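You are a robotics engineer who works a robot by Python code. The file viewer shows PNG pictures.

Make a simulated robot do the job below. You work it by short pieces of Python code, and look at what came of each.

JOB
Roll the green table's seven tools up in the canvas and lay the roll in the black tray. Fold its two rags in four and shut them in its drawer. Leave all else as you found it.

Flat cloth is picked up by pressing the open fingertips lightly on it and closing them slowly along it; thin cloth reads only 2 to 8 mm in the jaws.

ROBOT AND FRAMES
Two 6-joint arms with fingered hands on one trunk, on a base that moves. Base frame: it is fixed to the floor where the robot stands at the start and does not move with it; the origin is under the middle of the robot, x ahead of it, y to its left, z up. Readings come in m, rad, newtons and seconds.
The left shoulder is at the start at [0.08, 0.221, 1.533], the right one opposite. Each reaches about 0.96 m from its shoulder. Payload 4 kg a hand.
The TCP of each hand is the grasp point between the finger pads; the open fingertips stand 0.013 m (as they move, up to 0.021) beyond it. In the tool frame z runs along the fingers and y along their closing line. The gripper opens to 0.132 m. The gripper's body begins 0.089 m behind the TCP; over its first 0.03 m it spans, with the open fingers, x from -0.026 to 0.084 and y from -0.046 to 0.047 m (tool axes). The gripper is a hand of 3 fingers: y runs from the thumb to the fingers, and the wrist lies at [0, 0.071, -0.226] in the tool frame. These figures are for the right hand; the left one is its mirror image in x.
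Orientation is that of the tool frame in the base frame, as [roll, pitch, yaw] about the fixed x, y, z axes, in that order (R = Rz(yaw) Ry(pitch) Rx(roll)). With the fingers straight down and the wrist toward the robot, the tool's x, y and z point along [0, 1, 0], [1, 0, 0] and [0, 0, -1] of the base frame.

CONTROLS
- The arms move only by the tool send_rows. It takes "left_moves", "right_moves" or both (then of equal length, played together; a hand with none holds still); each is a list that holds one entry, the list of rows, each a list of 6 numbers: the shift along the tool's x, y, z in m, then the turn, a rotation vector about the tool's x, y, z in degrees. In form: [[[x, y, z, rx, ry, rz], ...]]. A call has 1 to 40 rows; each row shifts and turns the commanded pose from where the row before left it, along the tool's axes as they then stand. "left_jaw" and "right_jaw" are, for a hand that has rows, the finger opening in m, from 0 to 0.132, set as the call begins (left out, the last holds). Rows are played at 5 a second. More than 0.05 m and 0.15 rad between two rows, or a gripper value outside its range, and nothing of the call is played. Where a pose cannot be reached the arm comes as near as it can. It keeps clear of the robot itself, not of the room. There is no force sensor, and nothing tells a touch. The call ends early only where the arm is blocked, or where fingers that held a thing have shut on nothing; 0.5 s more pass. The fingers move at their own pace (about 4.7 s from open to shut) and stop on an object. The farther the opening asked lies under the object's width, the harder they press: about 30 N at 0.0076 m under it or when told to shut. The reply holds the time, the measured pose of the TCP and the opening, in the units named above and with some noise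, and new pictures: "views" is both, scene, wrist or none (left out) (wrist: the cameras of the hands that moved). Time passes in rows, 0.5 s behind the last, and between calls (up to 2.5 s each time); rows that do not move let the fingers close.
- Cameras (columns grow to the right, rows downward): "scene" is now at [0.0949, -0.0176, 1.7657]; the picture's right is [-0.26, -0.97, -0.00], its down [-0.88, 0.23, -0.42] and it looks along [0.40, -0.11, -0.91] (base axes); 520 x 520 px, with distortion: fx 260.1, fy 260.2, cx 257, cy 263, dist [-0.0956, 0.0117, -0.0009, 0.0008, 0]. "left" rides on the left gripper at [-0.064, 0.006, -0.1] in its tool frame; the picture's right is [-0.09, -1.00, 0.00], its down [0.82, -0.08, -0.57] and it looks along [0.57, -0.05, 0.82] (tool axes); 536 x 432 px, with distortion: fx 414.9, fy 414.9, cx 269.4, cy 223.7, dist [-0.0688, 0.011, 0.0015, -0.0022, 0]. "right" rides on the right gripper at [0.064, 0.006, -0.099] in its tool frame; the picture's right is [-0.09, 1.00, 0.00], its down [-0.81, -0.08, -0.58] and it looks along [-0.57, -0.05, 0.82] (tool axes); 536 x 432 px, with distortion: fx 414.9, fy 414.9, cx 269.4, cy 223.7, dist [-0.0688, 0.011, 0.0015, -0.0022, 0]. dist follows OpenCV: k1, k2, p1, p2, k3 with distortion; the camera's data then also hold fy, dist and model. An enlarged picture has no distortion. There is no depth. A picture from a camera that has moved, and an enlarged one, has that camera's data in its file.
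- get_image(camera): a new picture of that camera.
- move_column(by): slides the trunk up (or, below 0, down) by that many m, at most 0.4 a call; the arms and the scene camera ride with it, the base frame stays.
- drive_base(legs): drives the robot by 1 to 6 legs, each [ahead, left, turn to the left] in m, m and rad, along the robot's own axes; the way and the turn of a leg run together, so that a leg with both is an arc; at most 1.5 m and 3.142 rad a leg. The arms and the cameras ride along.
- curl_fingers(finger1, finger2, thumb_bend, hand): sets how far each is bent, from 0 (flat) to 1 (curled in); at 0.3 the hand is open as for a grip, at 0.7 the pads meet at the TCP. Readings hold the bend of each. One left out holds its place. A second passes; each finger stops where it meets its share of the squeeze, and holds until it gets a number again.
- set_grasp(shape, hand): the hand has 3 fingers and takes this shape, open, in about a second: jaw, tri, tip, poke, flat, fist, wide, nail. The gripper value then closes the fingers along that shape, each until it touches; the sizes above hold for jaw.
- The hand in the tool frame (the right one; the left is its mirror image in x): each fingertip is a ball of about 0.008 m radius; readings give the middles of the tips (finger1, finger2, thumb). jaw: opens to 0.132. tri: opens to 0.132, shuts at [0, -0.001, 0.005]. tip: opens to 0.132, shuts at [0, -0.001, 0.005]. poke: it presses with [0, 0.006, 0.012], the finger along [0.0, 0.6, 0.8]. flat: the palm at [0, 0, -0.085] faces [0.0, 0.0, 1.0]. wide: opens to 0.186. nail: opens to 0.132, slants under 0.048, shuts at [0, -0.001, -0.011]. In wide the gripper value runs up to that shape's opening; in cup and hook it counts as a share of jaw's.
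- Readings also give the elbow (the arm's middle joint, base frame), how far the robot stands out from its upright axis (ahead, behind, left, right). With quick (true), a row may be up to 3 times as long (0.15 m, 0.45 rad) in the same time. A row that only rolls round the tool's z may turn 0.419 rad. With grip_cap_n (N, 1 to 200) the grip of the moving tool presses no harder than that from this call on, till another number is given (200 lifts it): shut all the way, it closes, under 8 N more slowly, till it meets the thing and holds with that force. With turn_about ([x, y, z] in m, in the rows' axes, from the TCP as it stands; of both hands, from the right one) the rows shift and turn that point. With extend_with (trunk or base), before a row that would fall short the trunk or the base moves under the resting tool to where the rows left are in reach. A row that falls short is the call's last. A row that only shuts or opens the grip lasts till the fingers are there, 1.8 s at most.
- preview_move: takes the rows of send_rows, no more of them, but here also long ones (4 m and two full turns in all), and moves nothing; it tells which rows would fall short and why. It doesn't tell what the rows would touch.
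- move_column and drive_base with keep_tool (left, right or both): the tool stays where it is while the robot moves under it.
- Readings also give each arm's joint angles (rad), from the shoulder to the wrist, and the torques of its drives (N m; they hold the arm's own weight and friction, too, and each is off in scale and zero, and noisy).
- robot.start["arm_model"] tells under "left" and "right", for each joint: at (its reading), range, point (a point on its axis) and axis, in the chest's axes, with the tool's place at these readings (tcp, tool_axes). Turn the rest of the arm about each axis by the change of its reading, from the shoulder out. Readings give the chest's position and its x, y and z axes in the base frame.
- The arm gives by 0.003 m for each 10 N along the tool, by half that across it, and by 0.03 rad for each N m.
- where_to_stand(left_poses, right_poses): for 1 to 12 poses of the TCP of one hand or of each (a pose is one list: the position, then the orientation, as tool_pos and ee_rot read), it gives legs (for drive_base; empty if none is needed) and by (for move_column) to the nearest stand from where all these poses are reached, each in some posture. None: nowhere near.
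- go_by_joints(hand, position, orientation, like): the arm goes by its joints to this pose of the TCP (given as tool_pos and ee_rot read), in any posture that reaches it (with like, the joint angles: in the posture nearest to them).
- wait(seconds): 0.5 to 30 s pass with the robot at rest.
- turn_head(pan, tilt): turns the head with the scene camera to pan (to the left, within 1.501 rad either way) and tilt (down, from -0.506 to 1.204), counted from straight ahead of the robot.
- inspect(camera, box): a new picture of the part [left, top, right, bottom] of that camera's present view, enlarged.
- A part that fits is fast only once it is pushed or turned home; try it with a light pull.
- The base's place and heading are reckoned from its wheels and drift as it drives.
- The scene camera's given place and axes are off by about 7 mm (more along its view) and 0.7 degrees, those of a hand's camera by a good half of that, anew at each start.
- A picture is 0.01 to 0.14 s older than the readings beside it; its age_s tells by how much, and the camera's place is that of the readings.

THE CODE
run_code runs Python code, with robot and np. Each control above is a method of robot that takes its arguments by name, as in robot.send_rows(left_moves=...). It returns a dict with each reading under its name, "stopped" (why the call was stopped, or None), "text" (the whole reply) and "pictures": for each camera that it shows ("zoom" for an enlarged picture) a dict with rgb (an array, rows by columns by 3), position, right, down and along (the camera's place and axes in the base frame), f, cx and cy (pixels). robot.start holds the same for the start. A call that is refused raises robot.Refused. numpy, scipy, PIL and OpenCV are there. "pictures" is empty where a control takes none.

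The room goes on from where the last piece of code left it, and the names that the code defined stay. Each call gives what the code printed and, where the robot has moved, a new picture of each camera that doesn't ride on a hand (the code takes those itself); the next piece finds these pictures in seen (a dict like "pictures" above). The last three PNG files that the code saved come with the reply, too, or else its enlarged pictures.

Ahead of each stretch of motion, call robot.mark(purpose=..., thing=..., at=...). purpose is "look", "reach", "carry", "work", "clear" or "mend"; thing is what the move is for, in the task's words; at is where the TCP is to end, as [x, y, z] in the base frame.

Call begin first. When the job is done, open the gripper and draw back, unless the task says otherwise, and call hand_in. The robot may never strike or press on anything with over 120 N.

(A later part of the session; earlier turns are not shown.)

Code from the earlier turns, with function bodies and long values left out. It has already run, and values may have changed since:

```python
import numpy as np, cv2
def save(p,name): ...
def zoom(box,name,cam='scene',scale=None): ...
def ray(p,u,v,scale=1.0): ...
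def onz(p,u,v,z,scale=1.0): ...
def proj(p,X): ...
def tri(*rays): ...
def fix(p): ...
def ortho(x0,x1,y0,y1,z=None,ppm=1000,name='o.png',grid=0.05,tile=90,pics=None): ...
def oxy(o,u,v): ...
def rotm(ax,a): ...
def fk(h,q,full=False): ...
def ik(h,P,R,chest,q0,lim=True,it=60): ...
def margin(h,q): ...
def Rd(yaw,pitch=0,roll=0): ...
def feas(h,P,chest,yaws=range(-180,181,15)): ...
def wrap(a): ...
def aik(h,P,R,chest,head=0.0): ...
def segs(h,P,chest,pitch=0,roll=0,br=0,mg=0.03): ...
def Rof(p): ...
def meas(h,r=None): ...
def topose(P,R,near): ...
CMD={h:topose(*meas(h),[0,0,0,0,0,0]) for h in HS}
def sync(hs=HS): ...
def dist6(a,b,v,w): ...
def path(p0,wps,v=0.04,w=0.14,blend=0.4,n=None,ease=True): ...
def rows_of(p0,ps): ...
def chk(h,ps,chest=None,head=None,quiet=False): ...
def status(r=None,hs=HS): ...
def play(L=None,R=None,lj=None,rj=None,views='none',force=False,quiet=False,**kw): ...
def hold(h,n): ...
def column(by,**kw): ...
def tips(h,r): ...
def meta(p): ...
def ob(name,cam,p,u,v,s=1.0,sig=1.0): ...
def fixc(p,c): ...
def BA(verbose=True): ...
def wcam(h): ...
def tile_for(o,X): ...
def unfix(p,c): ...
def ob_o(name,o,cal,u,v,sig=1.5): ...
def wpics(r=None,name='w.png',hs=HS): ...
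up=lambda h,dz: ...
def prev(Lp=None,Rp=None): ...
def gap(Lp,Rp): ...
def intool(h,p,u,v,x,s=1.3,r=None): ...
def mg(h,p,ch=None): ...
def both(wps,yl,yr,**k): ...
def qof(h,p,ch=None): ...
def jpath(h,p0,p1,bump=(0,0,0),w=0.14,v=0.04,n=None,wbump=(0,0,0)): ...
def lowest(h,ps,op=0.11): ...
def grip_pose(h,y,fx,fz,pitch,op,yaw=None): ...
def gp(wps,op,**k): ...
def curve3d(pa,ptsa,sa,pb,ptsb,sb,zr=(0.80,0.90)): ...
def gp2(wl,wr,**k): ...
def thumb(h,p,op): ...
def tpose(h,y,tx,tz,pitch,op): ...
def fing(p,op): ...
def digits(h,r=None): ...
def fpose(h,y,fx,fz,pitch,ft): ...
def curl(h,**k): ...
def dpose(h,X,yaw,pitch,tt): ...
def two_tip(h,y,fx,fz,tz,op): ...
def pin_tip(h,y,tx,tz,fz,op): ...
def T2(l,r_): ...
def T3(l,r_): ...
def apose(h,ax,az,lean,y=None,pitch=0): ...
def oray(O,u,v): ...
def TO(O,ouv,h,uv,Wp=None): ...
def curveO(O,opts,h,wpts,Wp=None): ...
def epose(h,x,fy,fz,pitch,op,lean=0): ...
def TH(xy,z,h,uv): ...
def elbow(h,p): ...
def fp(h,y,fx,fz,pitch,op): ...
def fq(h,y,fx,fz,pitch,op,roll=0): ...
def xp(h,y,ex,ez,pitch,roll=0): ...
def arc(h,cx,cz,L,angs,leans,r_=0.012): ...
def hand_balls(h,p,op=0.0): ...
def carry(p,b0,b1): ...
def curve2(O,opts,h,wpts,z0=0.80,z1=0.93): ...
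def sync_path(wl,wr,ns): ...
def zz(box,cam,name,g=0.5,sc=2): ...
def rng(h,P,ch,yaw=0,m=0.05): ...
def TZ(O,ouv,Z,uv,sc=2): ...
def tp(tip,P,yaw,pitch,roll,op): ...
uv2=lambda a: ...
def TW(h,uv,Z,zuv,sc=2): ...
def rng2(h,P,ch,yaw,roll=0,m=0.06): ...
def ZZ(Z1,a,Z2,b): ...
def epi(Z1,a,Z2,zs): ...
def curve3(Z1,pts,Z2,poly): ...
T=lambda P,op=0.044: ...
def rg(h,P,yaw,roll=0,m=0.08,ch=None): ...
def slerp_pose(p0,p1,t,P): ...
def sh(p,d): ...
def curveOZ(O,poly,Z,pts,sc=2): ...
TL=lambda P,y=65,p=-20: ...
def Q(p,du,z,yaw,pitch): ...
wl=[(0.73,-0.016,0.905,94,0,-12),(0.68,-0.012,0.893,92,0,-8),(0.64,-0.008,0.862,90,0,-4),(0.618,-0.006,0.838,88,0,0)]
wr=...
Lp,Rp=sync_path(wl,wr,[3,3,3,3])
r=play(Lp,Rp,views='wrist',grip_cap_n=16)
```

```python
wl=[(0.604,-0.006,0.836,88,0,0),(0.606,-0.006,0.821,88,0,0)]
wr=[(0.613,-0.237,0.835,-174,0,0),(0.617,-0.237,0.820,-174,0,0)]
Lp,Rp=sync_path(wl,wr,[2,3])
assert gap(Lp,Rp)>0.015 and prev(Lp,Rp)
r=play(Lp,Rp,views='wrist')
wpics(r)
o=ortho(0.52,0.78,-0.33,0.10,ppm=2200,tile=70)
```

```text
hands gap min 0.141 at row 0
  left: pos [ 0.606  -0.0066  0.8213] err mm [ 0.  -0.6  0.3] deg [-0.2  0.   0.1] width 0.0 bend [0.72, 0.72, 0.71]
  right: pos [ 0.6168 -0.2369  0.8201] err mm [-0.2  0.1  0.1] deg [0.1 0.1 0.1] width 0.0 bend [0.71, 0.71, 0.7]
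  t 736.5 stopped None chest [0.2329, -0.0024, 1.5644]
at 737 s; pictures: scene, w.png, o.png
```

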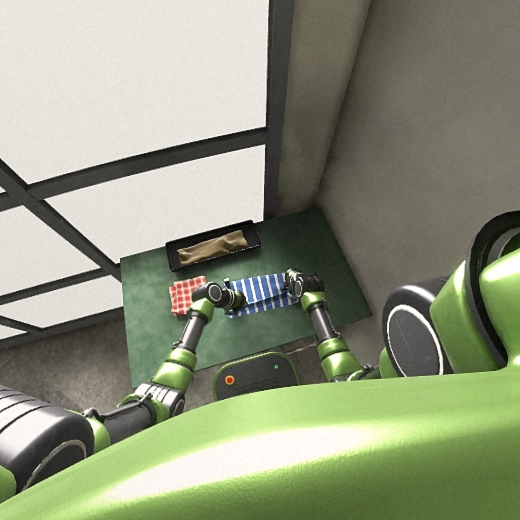

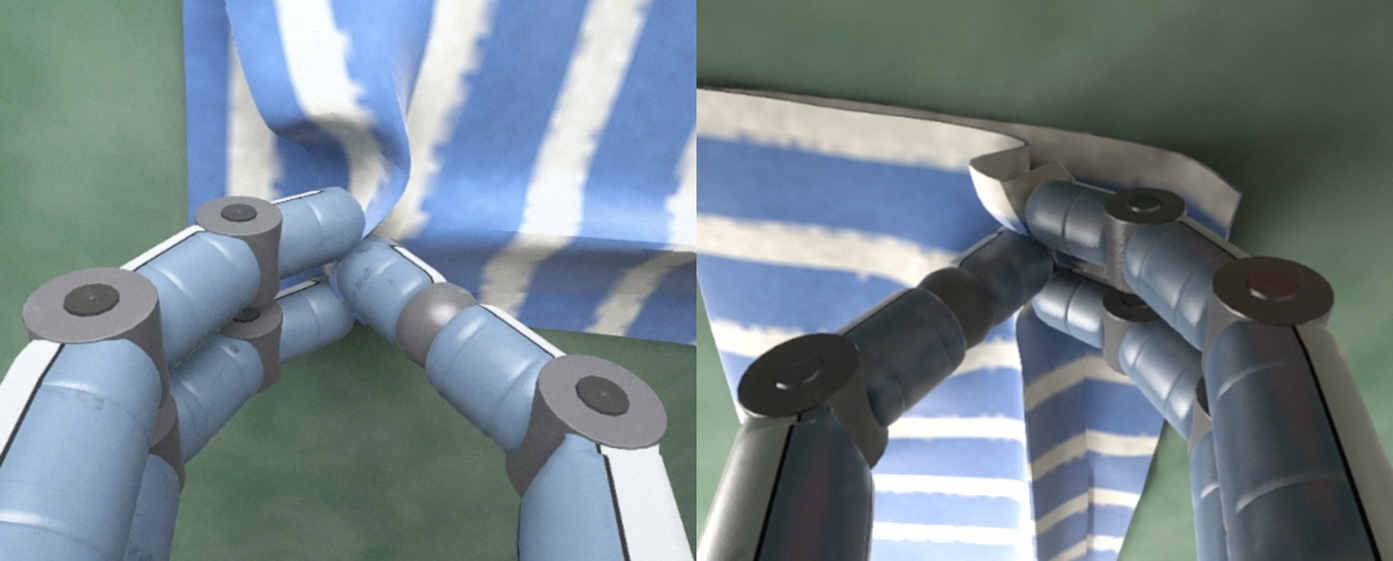

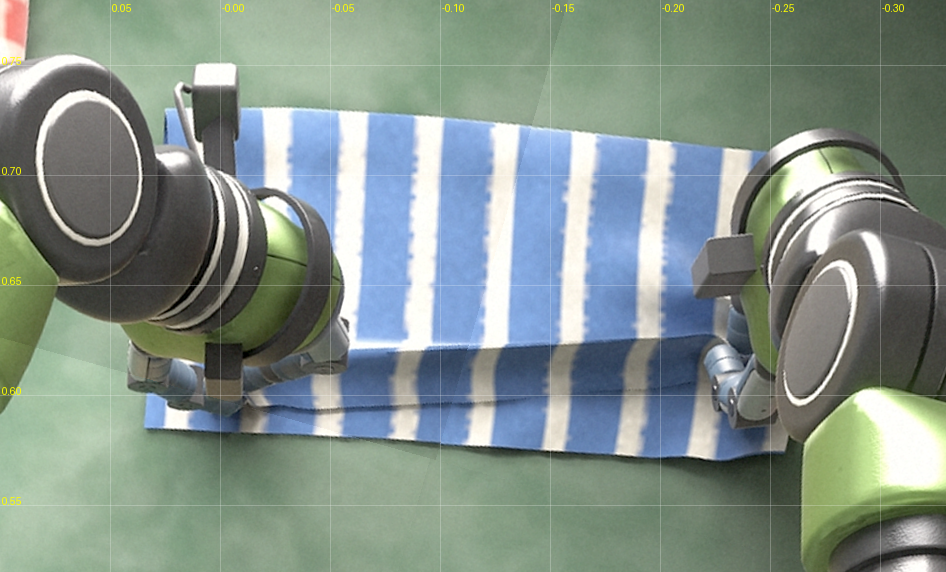

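```python
s=fix(robot.get_image(camera='scene')['pictures']['scene'])
uL=proj(s,np.array([[0.606,-0.003,0.81]]))[0]; uR=proj(s,np.array([[0.612,-0.237,0.81]]))[0]
print(uL,uR)
zl=zz([170,60,350,280],'left','zl.png',0.6)
zr=zz([170,60,430,300],'right','zr.png',0.6)
zs=zz([int(uL[0])-22,int(uL[1])-18,int(uL[0])+22,int(uL[1])+18],'scene','zs.png',0.6)
```

```text
[235.4135 310.5705] [291.5146 293.7433]
at 741 s; pictures: zl.png, zr.png, zs.png
```

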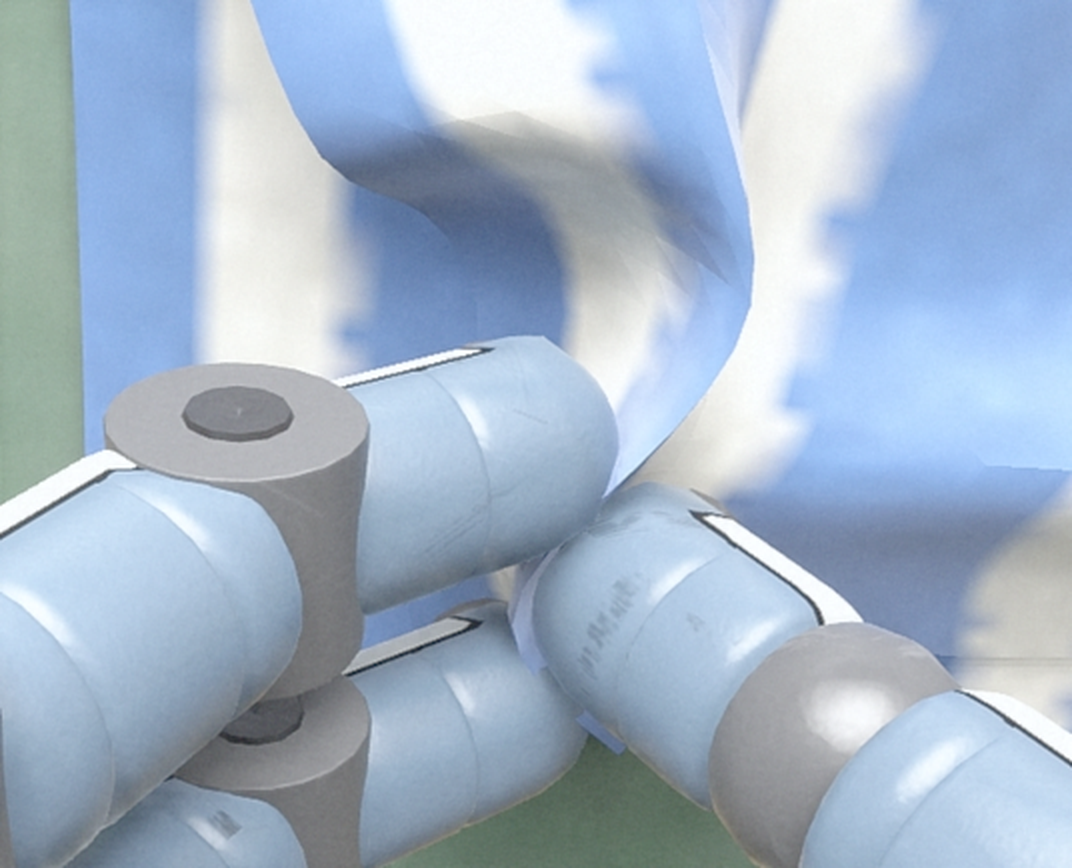

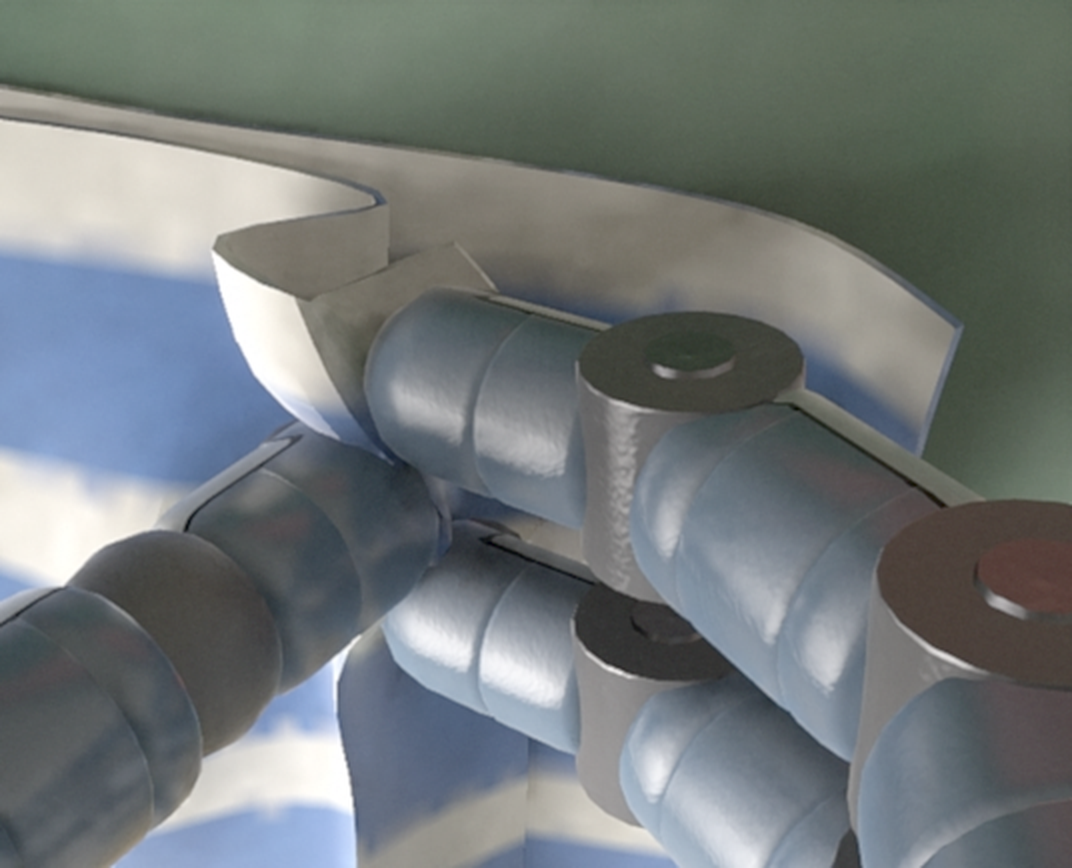

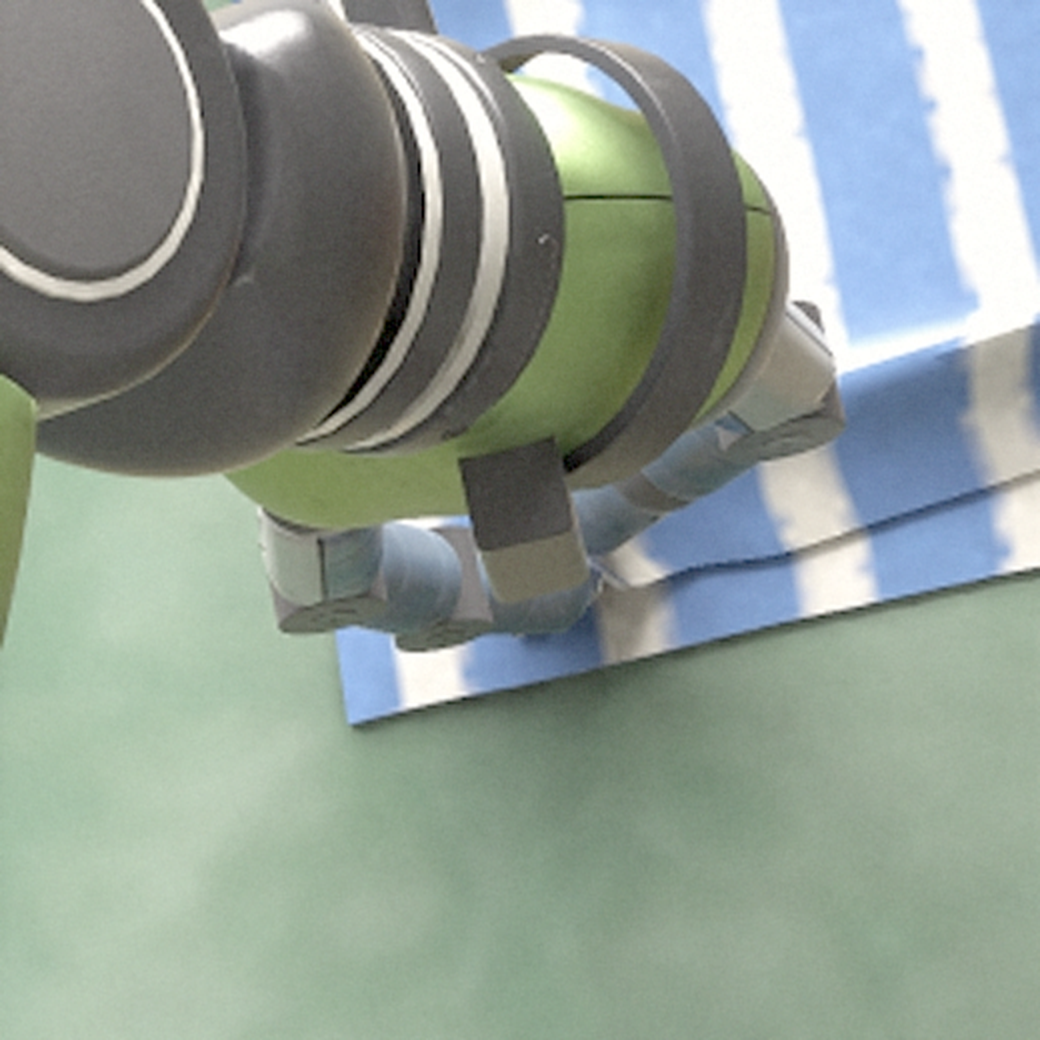

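```python
robot.mark(purpose='clear',thing='blue rag',at=[0.606,-0.11,0.83])
l0=np.array((0.605,-0.006,0.8165,88,0,0)); r0=np.array((0.615,-0.237,0.816,-174,0,0))
Lp,Rp=sync_path([l0],[r0],[1])
r=play(Lp,Rp)
l1=l0.copy(); l1[:2]+=0.014*uv2(88)[:2]; r1=r0.copy(); r1[:2]+=0.016*uv2(-174)[:2]
Lp,Rp=sync_path([l1,l1],[r1,r1],[5,1])
assert gap(Lp,Rp)>0.015 and prev(Lp,Rp)
r=play(Lp,Rp,lj=0.028,rj=0.032,views='wrist')
if r['stopped']: sync()
wpics(r)
o=ortho(0.52,0.78,-0.33,0.10,ppm=2200,tile=70)
```

```text
left: pos [ 0.6052 -0.0066  0.8175] err mm [ 0.2 -0.6  1. ] deg [-0.2  0.   0.1] width 0.0 bend [0.72, 0.72, 0.71]
  right: pos [ 0.6147 -0.2367  0.8164] err mm [-0.3  0.3  0.4] deg [0.1 0.1 0.1] width 0.0 bend [0.71, 0.71, 0.7]
  t 741.4 stopped None chest [0.2329, -0.0022, 1.5645]
  hands gap min 0.144 at row 0
  left: pos [0.6059 0.0079 0.8171] err mm [ 0.4 -0.1  0.6] deg [-0.1  0.   0.1] width 0.0288 bend [0.62, 0.62, 0.61]
  right: pos [ 0.5989 -0.2384  0.816 ] err mm [-0.2  0.3  0. ] deg [0.2 0.1 0.1] width 0.0205 bend [0.66, 0.67, 0.65]
  t 743.3 stopped None chest [0.2329, -0.0024, 1.5644]
at 743 s; pictures: scene, w.png, o.png
```

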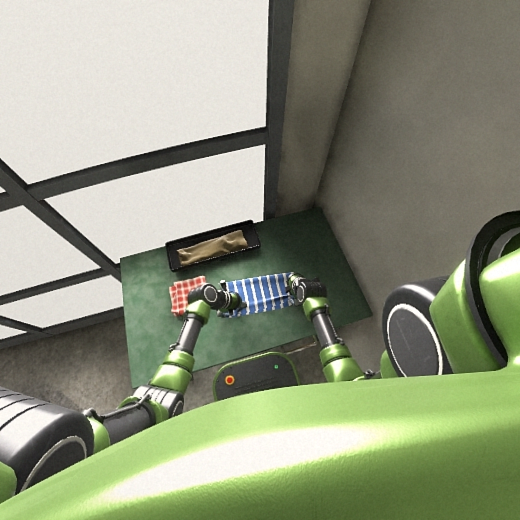

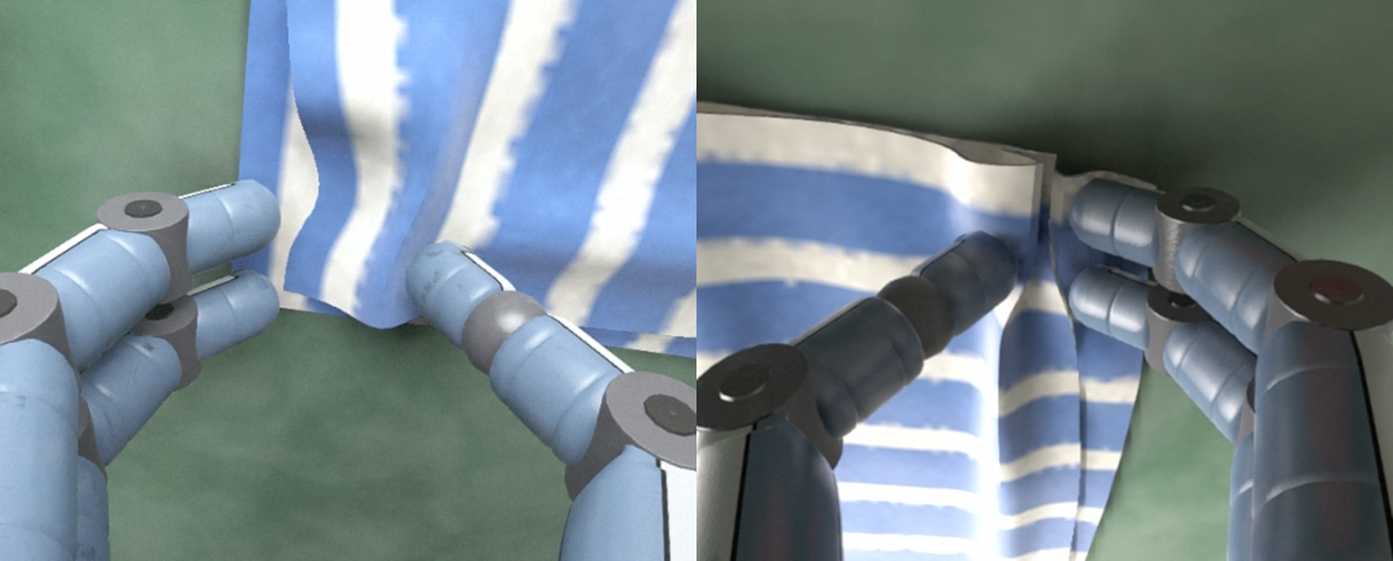

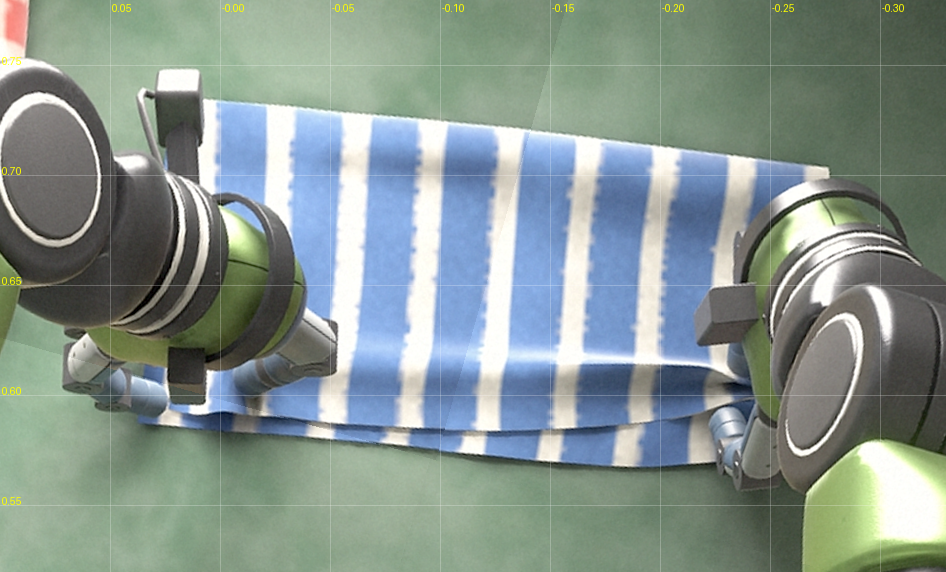

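```python
zr=zz([150,80,400,330],'right','zr.png',0.55)
status(robot.wait(seconds=0.5)) if False else None
s=fix(robot.get_image(camera='scene')['pictures']['scene'])
uR=proj(s,np.array([[0.60,-0.225,0.81]]))[0]
zs=zz([int(uR[0])-22,int(uR[1])-22,int(uR[0])+22,int(uR[1])+22],'scene','zs.png',0.6)
```

```text
at 743 s; pictures: zr.png, zs.png
```

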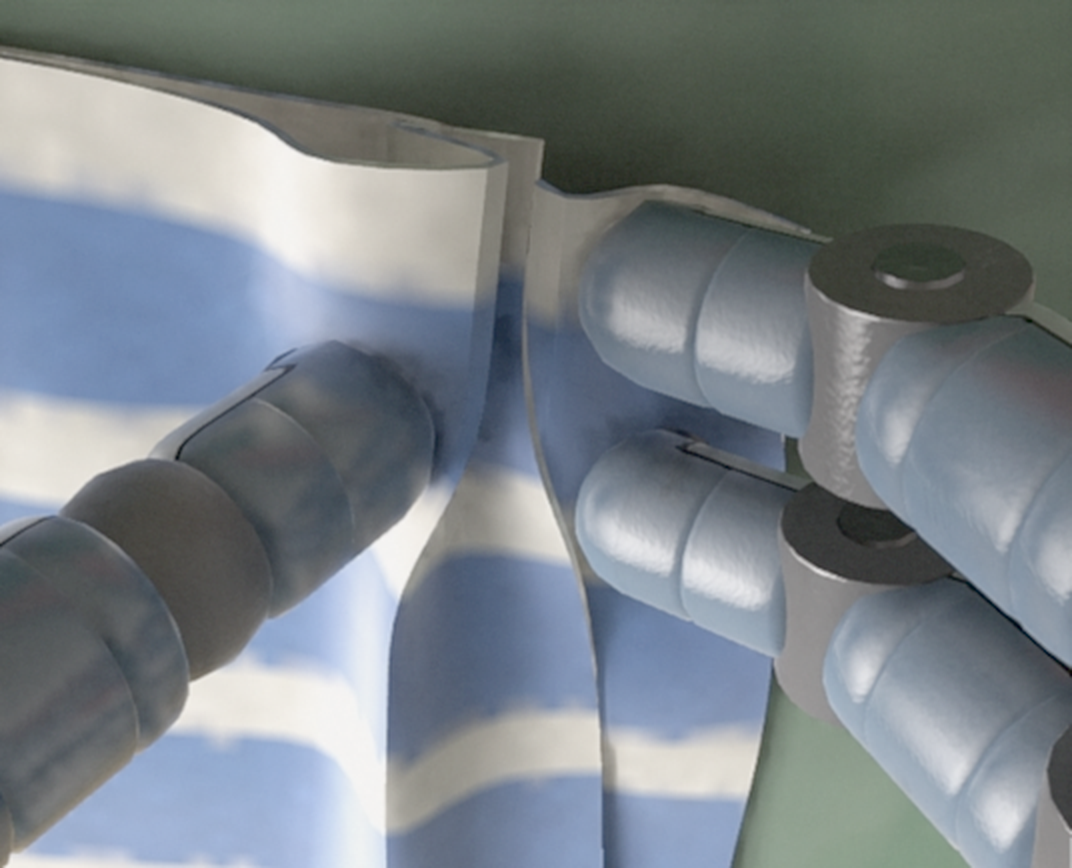

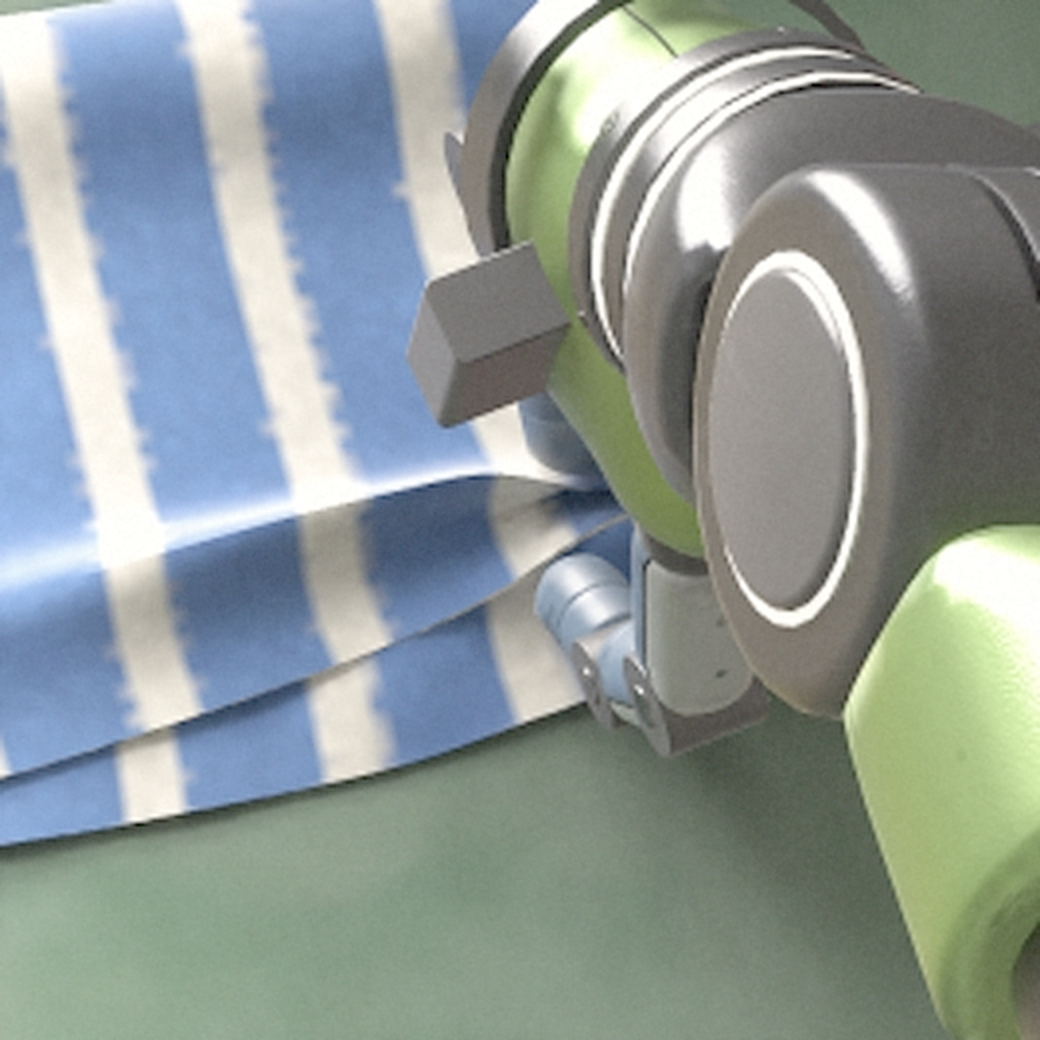

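```python
robot.mark(purpose='clear',thing='blue rag',at=[0.60,-0.13,0.89])
Lp=path(CMD['left'],[(0.606,0.008,0.845,88,0,0,0.012),(0.63,-0.01,0.885,87,0,0,0.02)])
Rp=path(CMD['right'],[(0.597,-0.239,0.845,-174,0,0,0.012),(0.57,-0.29,0.91,-150,5,0,0.025)])
assert gap(Lp,Rp)>0.015 and prev(Lp,Rp)
r=play(Lp,Rp,views='wrist',lj=0.033)
wpics(r)
o=ortho(0.52,0.78,-0.33,0.10,ppm=2200,tile=70)
```

```text
hands gap min 0.157 at row 0
  left: pos [ 0.6304 -0.01    0.8858] err mm [0.4 0.  0.8] deg [-0.1  0.1  0.5] width 0.0332 bend [0.6, 0.6, 0.6]
  right: pos [ 0.5701 -0.2896  0.9095] err mm [ 0.1  0.4 -0.5] deg [ 0. -0.  0.] width 0.0332 bend [0.6, 0.61, 0.6]
  t 745.4 stopped None chest [0.2328, -0.0025, 1.5644]
at 745 s; pictures: scene, w.png, o.png
```

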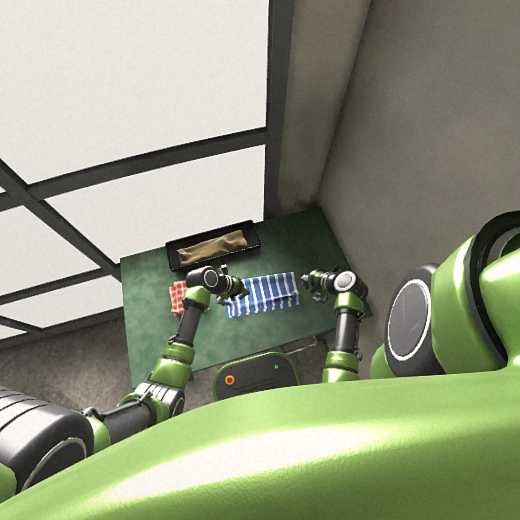

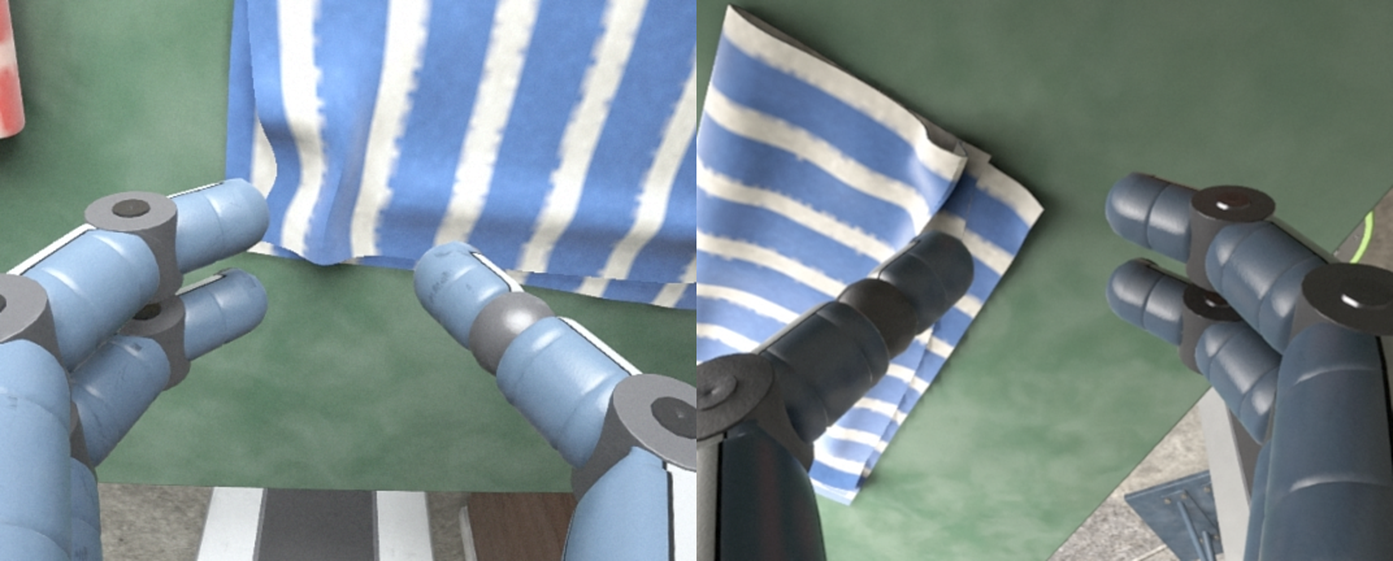

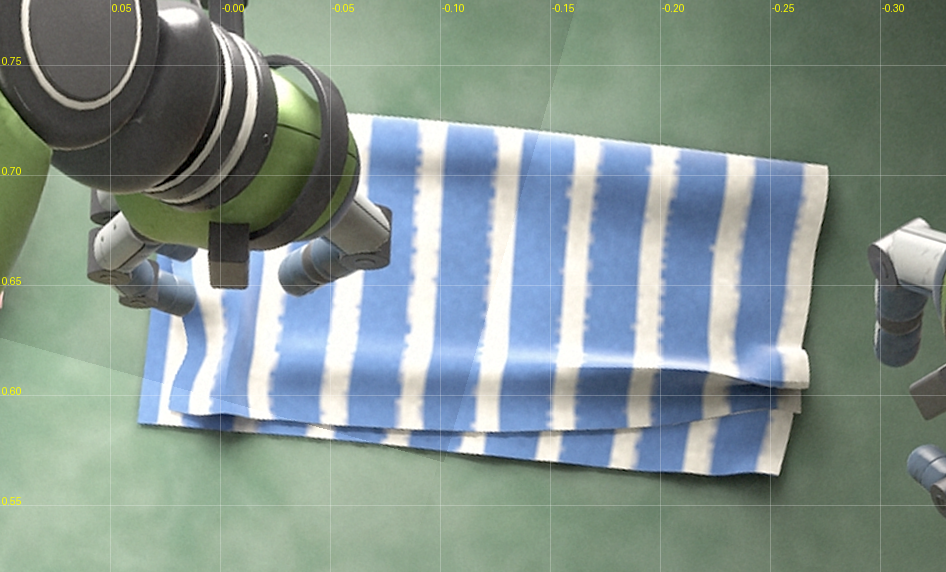

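```python
import os,time
fs=sorted([f for f in os.listdir('.') if f.endswith('.png')],key=os.path.getmtime)
print(os.getcwd(),len(fs)); print(fs[-60:])
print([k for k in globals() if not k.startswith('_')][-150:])
```

```text
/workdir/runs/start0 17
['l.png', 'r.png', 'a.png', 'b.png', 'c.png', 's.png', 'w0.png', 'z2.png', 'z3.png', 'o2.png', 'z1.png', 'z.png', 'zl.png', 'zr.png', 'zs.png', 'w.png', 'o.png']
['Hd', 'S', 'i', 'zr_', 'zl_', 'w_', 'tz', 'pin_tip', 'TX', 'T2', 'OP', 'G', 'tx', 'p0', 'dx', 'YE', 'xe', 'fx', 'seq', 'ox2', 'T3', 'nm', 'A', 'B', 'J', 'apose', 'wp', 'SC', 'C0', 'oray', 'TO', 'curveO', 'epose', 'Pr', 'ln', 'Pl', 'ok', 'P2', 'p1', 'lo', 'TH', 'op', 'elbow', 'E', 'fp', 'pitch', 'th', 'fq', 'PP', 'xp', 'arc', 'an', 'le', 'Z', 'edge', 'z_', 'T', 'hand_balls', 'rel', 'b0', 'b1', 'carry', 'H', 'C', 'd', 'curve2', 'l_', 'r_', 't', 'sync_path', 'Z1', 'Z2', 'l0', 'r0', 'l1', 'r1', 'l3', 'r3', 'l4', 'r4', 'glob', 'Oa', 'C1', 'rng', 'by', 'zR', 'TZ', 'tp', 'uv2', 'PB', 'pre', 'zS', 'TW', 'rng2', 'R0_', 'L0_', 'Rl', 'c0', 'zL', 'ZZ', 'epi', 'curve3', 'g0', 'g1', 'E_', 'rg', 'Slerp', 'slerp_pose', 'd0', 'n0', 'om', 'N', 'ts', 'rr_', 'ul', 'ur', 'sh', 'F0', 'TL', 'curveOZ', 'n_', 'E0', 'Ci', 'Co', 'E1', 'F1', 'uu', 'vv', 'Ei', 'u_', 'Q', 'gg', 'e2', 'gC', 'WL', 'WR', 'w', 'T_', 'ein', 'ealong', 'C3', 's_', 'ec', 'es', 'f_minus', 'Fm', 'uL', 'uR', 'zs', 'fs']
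at 745 s; pictures: none, as the robot has not moved
```

```python
robot.mark(purpose='reach',thing='blue rag',at=[0.649,-0.118,0.8145])
Lp=path(CMD['left'],[(0.649,-0.118,0.86,85,0,0,0.03),(0.649,-0.118,0.825,85,0,0,0.012),(0.649,-0.118,0.814,85,0,0,0.005)])
Rp=path(CMD['right'],[(0.545,-0.33,0.92,-120,5,0,0.02)])
assert gap(Lp,Rp)>0.015 and prev(Lp,Rp)
r=play(Lp,Rp,views='wrist',lj=0.038)
wpics(r)
```

```text
hands gap min 0.141 at row 4
  left: pos [ 0.65   -0.1188  0.8156] err mm [ 1.  -0.8  1.6] deg [-0.2  0.1  0.3] width 0.0378 bend [0.59, 0.59, 0.59]
  right: pos [ 0.5449 -0.3298  0.9199] err mm [-0.1  0.2 -0.1] deg [0.1 0.1 0. ] width 0.0332 bend [0.6, 0.61, 0.6]
  t 747.9 stopped None chest [0.233, -0.0029, 1.5645]
at 748 s; pictures: scene, w.png
```

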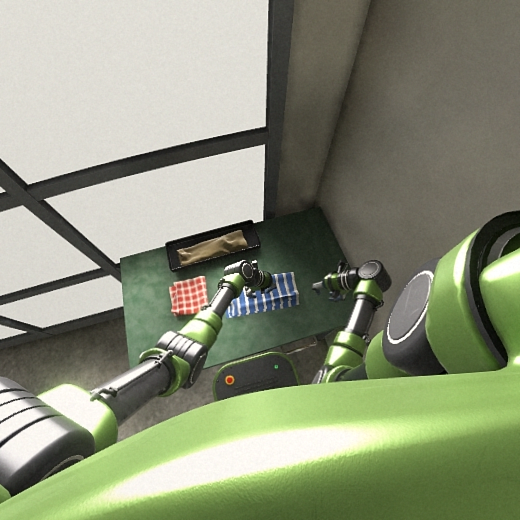

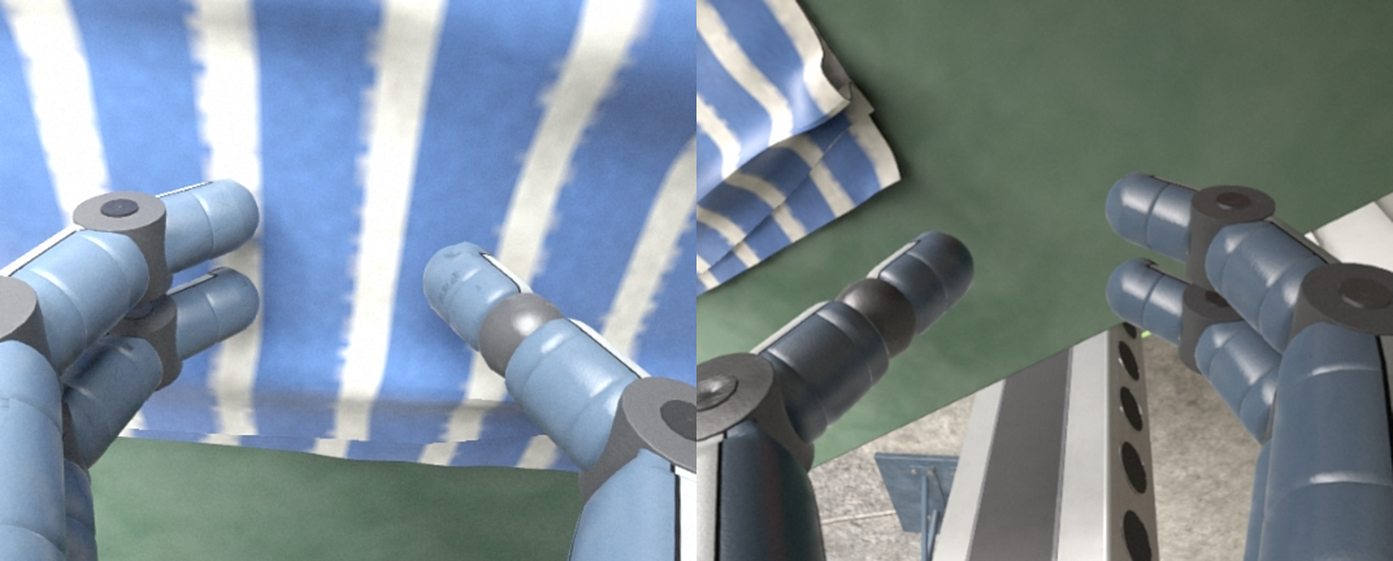

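```python
robot.mark(purpose='work',thing='blue rag',at=[0.649,-0.118,0.98])
r=play([np.array((0.649,-0.118,0.8128,85,0,0))])
r=play(hold('left',9),lj=0.0,grip_cap_n=8,views='wrist')
wpics()
o=ortho(0.52,0.78,-0.33,0.10,ppm=2200,tile=70)
```

```text
left: pos [ 0.6502 -0.1188  0.8155] err mm [ 1.2 -0.8  2.7] deg [-0.2  0.2  0.3] width 0.0378 bend [0.59, 0.59, 0.59]
  t 748.5 stopped None chest [0.2322, -0.0028, 1.5645]
  left: pos [ 0.6507 -0.1187  0.8154] err mm [ 1.7 -0.7  2.6] deg [-0.1  0.1  0.3] width 0.0037 bend [0.71, 0.7, 0.67]
  t 752.5 stopped None chest [0.2328, -0.0028, 1.5644]
at 753 s; pictures: scene, w.png, o.png
```

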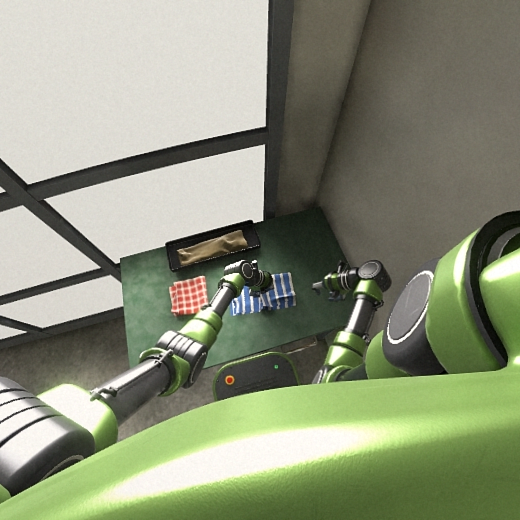

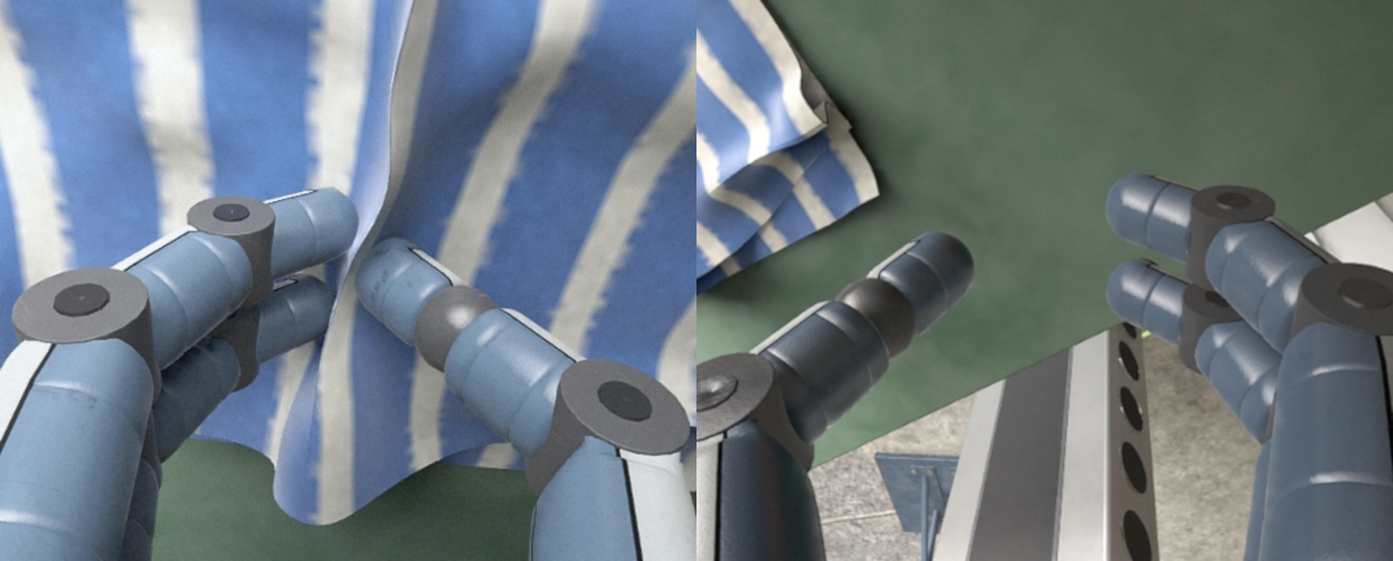

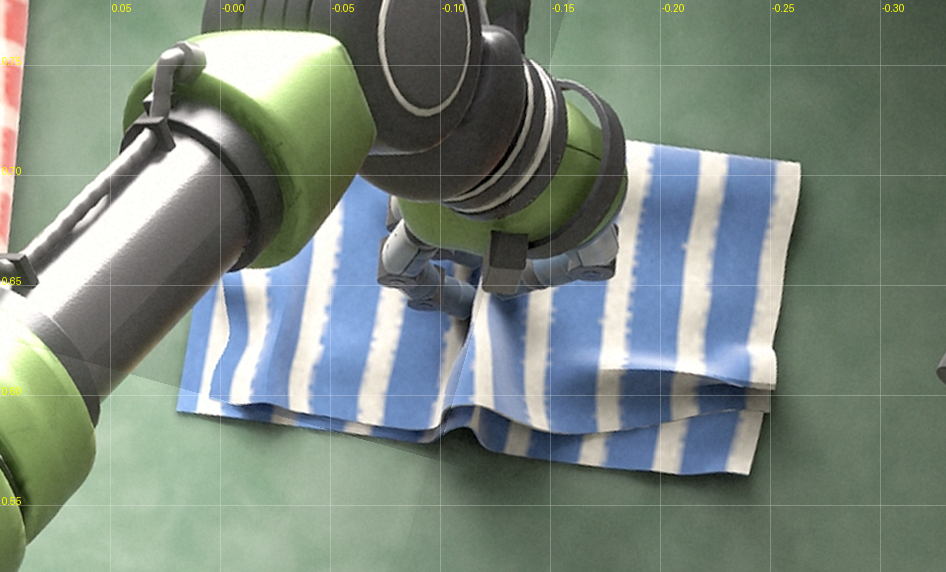

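```python
Lp=path(CMD['left'],[(0.649,-0.118,0.89,85,0,0,0.012)])
assert prev(Lp)
r=play(Lp,lj=0.0,grip_cap_n=16,views='wrist')
if r['stopped']: sync()
wpics()
o=ortho(0.52,0.78,-0.33,0.10,ppm=2200,tile=70)
```

```text
left: pos [ 0.6495 -0.1183  0.8903] err mm [ 0.5 -0.3  0.3] deg [-0.1  0.2  0.3] width 0.0031 bend [0.71, 0.71, 0.68]
  t 754.8 stopped None chest [0.2333, -0.0031, 1.5644]
at 755 s; pictures: scene, w.png, o.png
```

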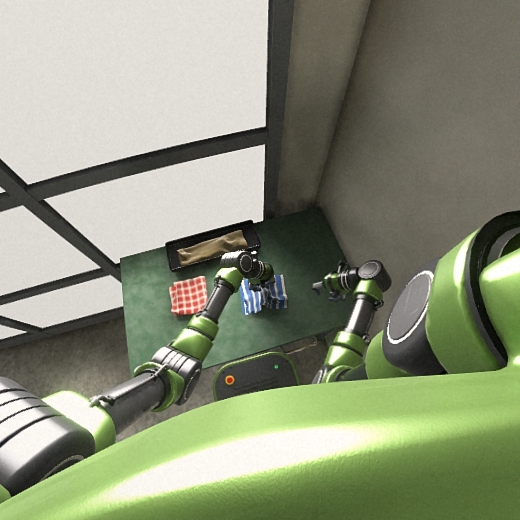

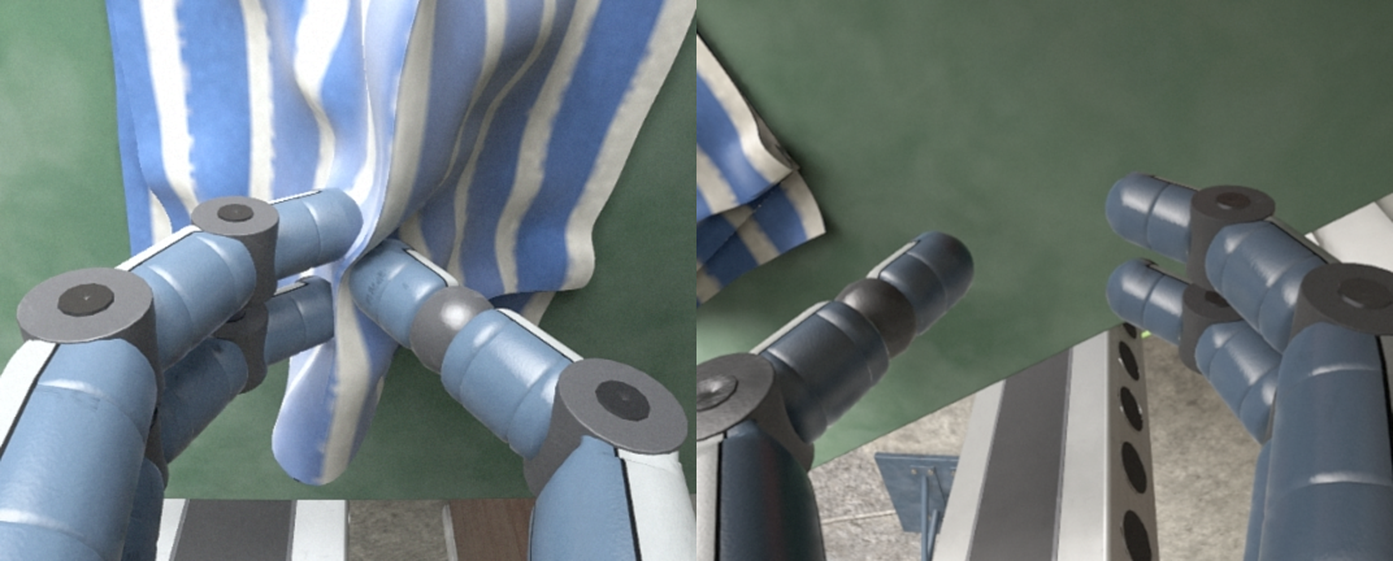

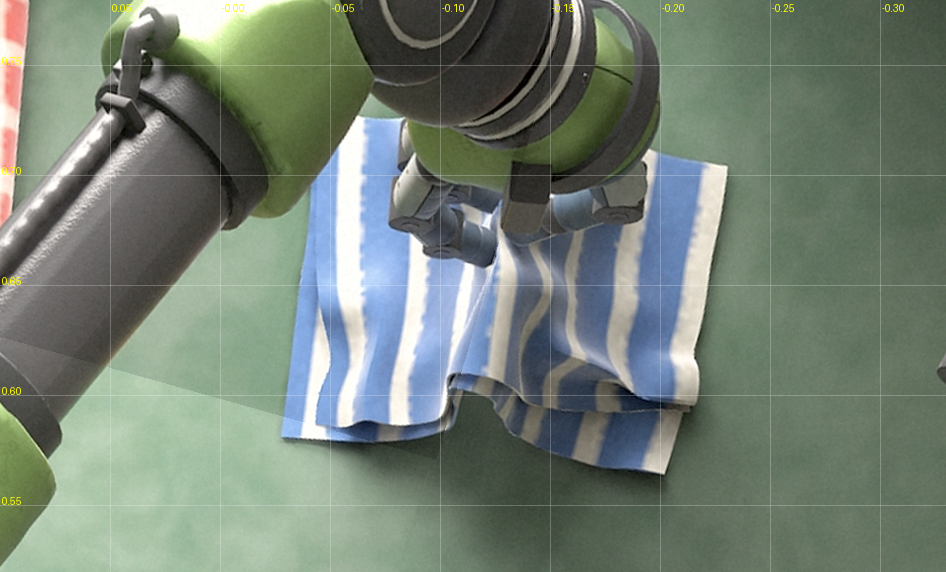

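```python
Lp=path(CMD['left'],[(0.649,-0.118,0.975,85,0,0,0.014)])
assert prev(Lp)
r=play(Lp,views='wrist')
if r['stopped']: sync()
wpics()
s=fix(robot.get_image(camera='scene')['pictures']['scene'])
u=proj(s,np.array([[0.649,-0.118,0.90]]))[0]
zs=zz([int(u[0])-36,int(u[1])-36,int(u[0])+36,int(u[1])+36],'scene','zs.png',0.7)
```

```text
left: pos [ 0.65   -0.1186  0.9746] err mm [ 1.  -0.6 -0.4] deg [-0.1  0.2  0.3] width 0.0031 bend [0.71, 0.71, 0.68]
  t 757.0 stopped None chest [0.2333, -0.0031, 1.5644]
at 758 s; pictures: scene, w.png, zs.png
```

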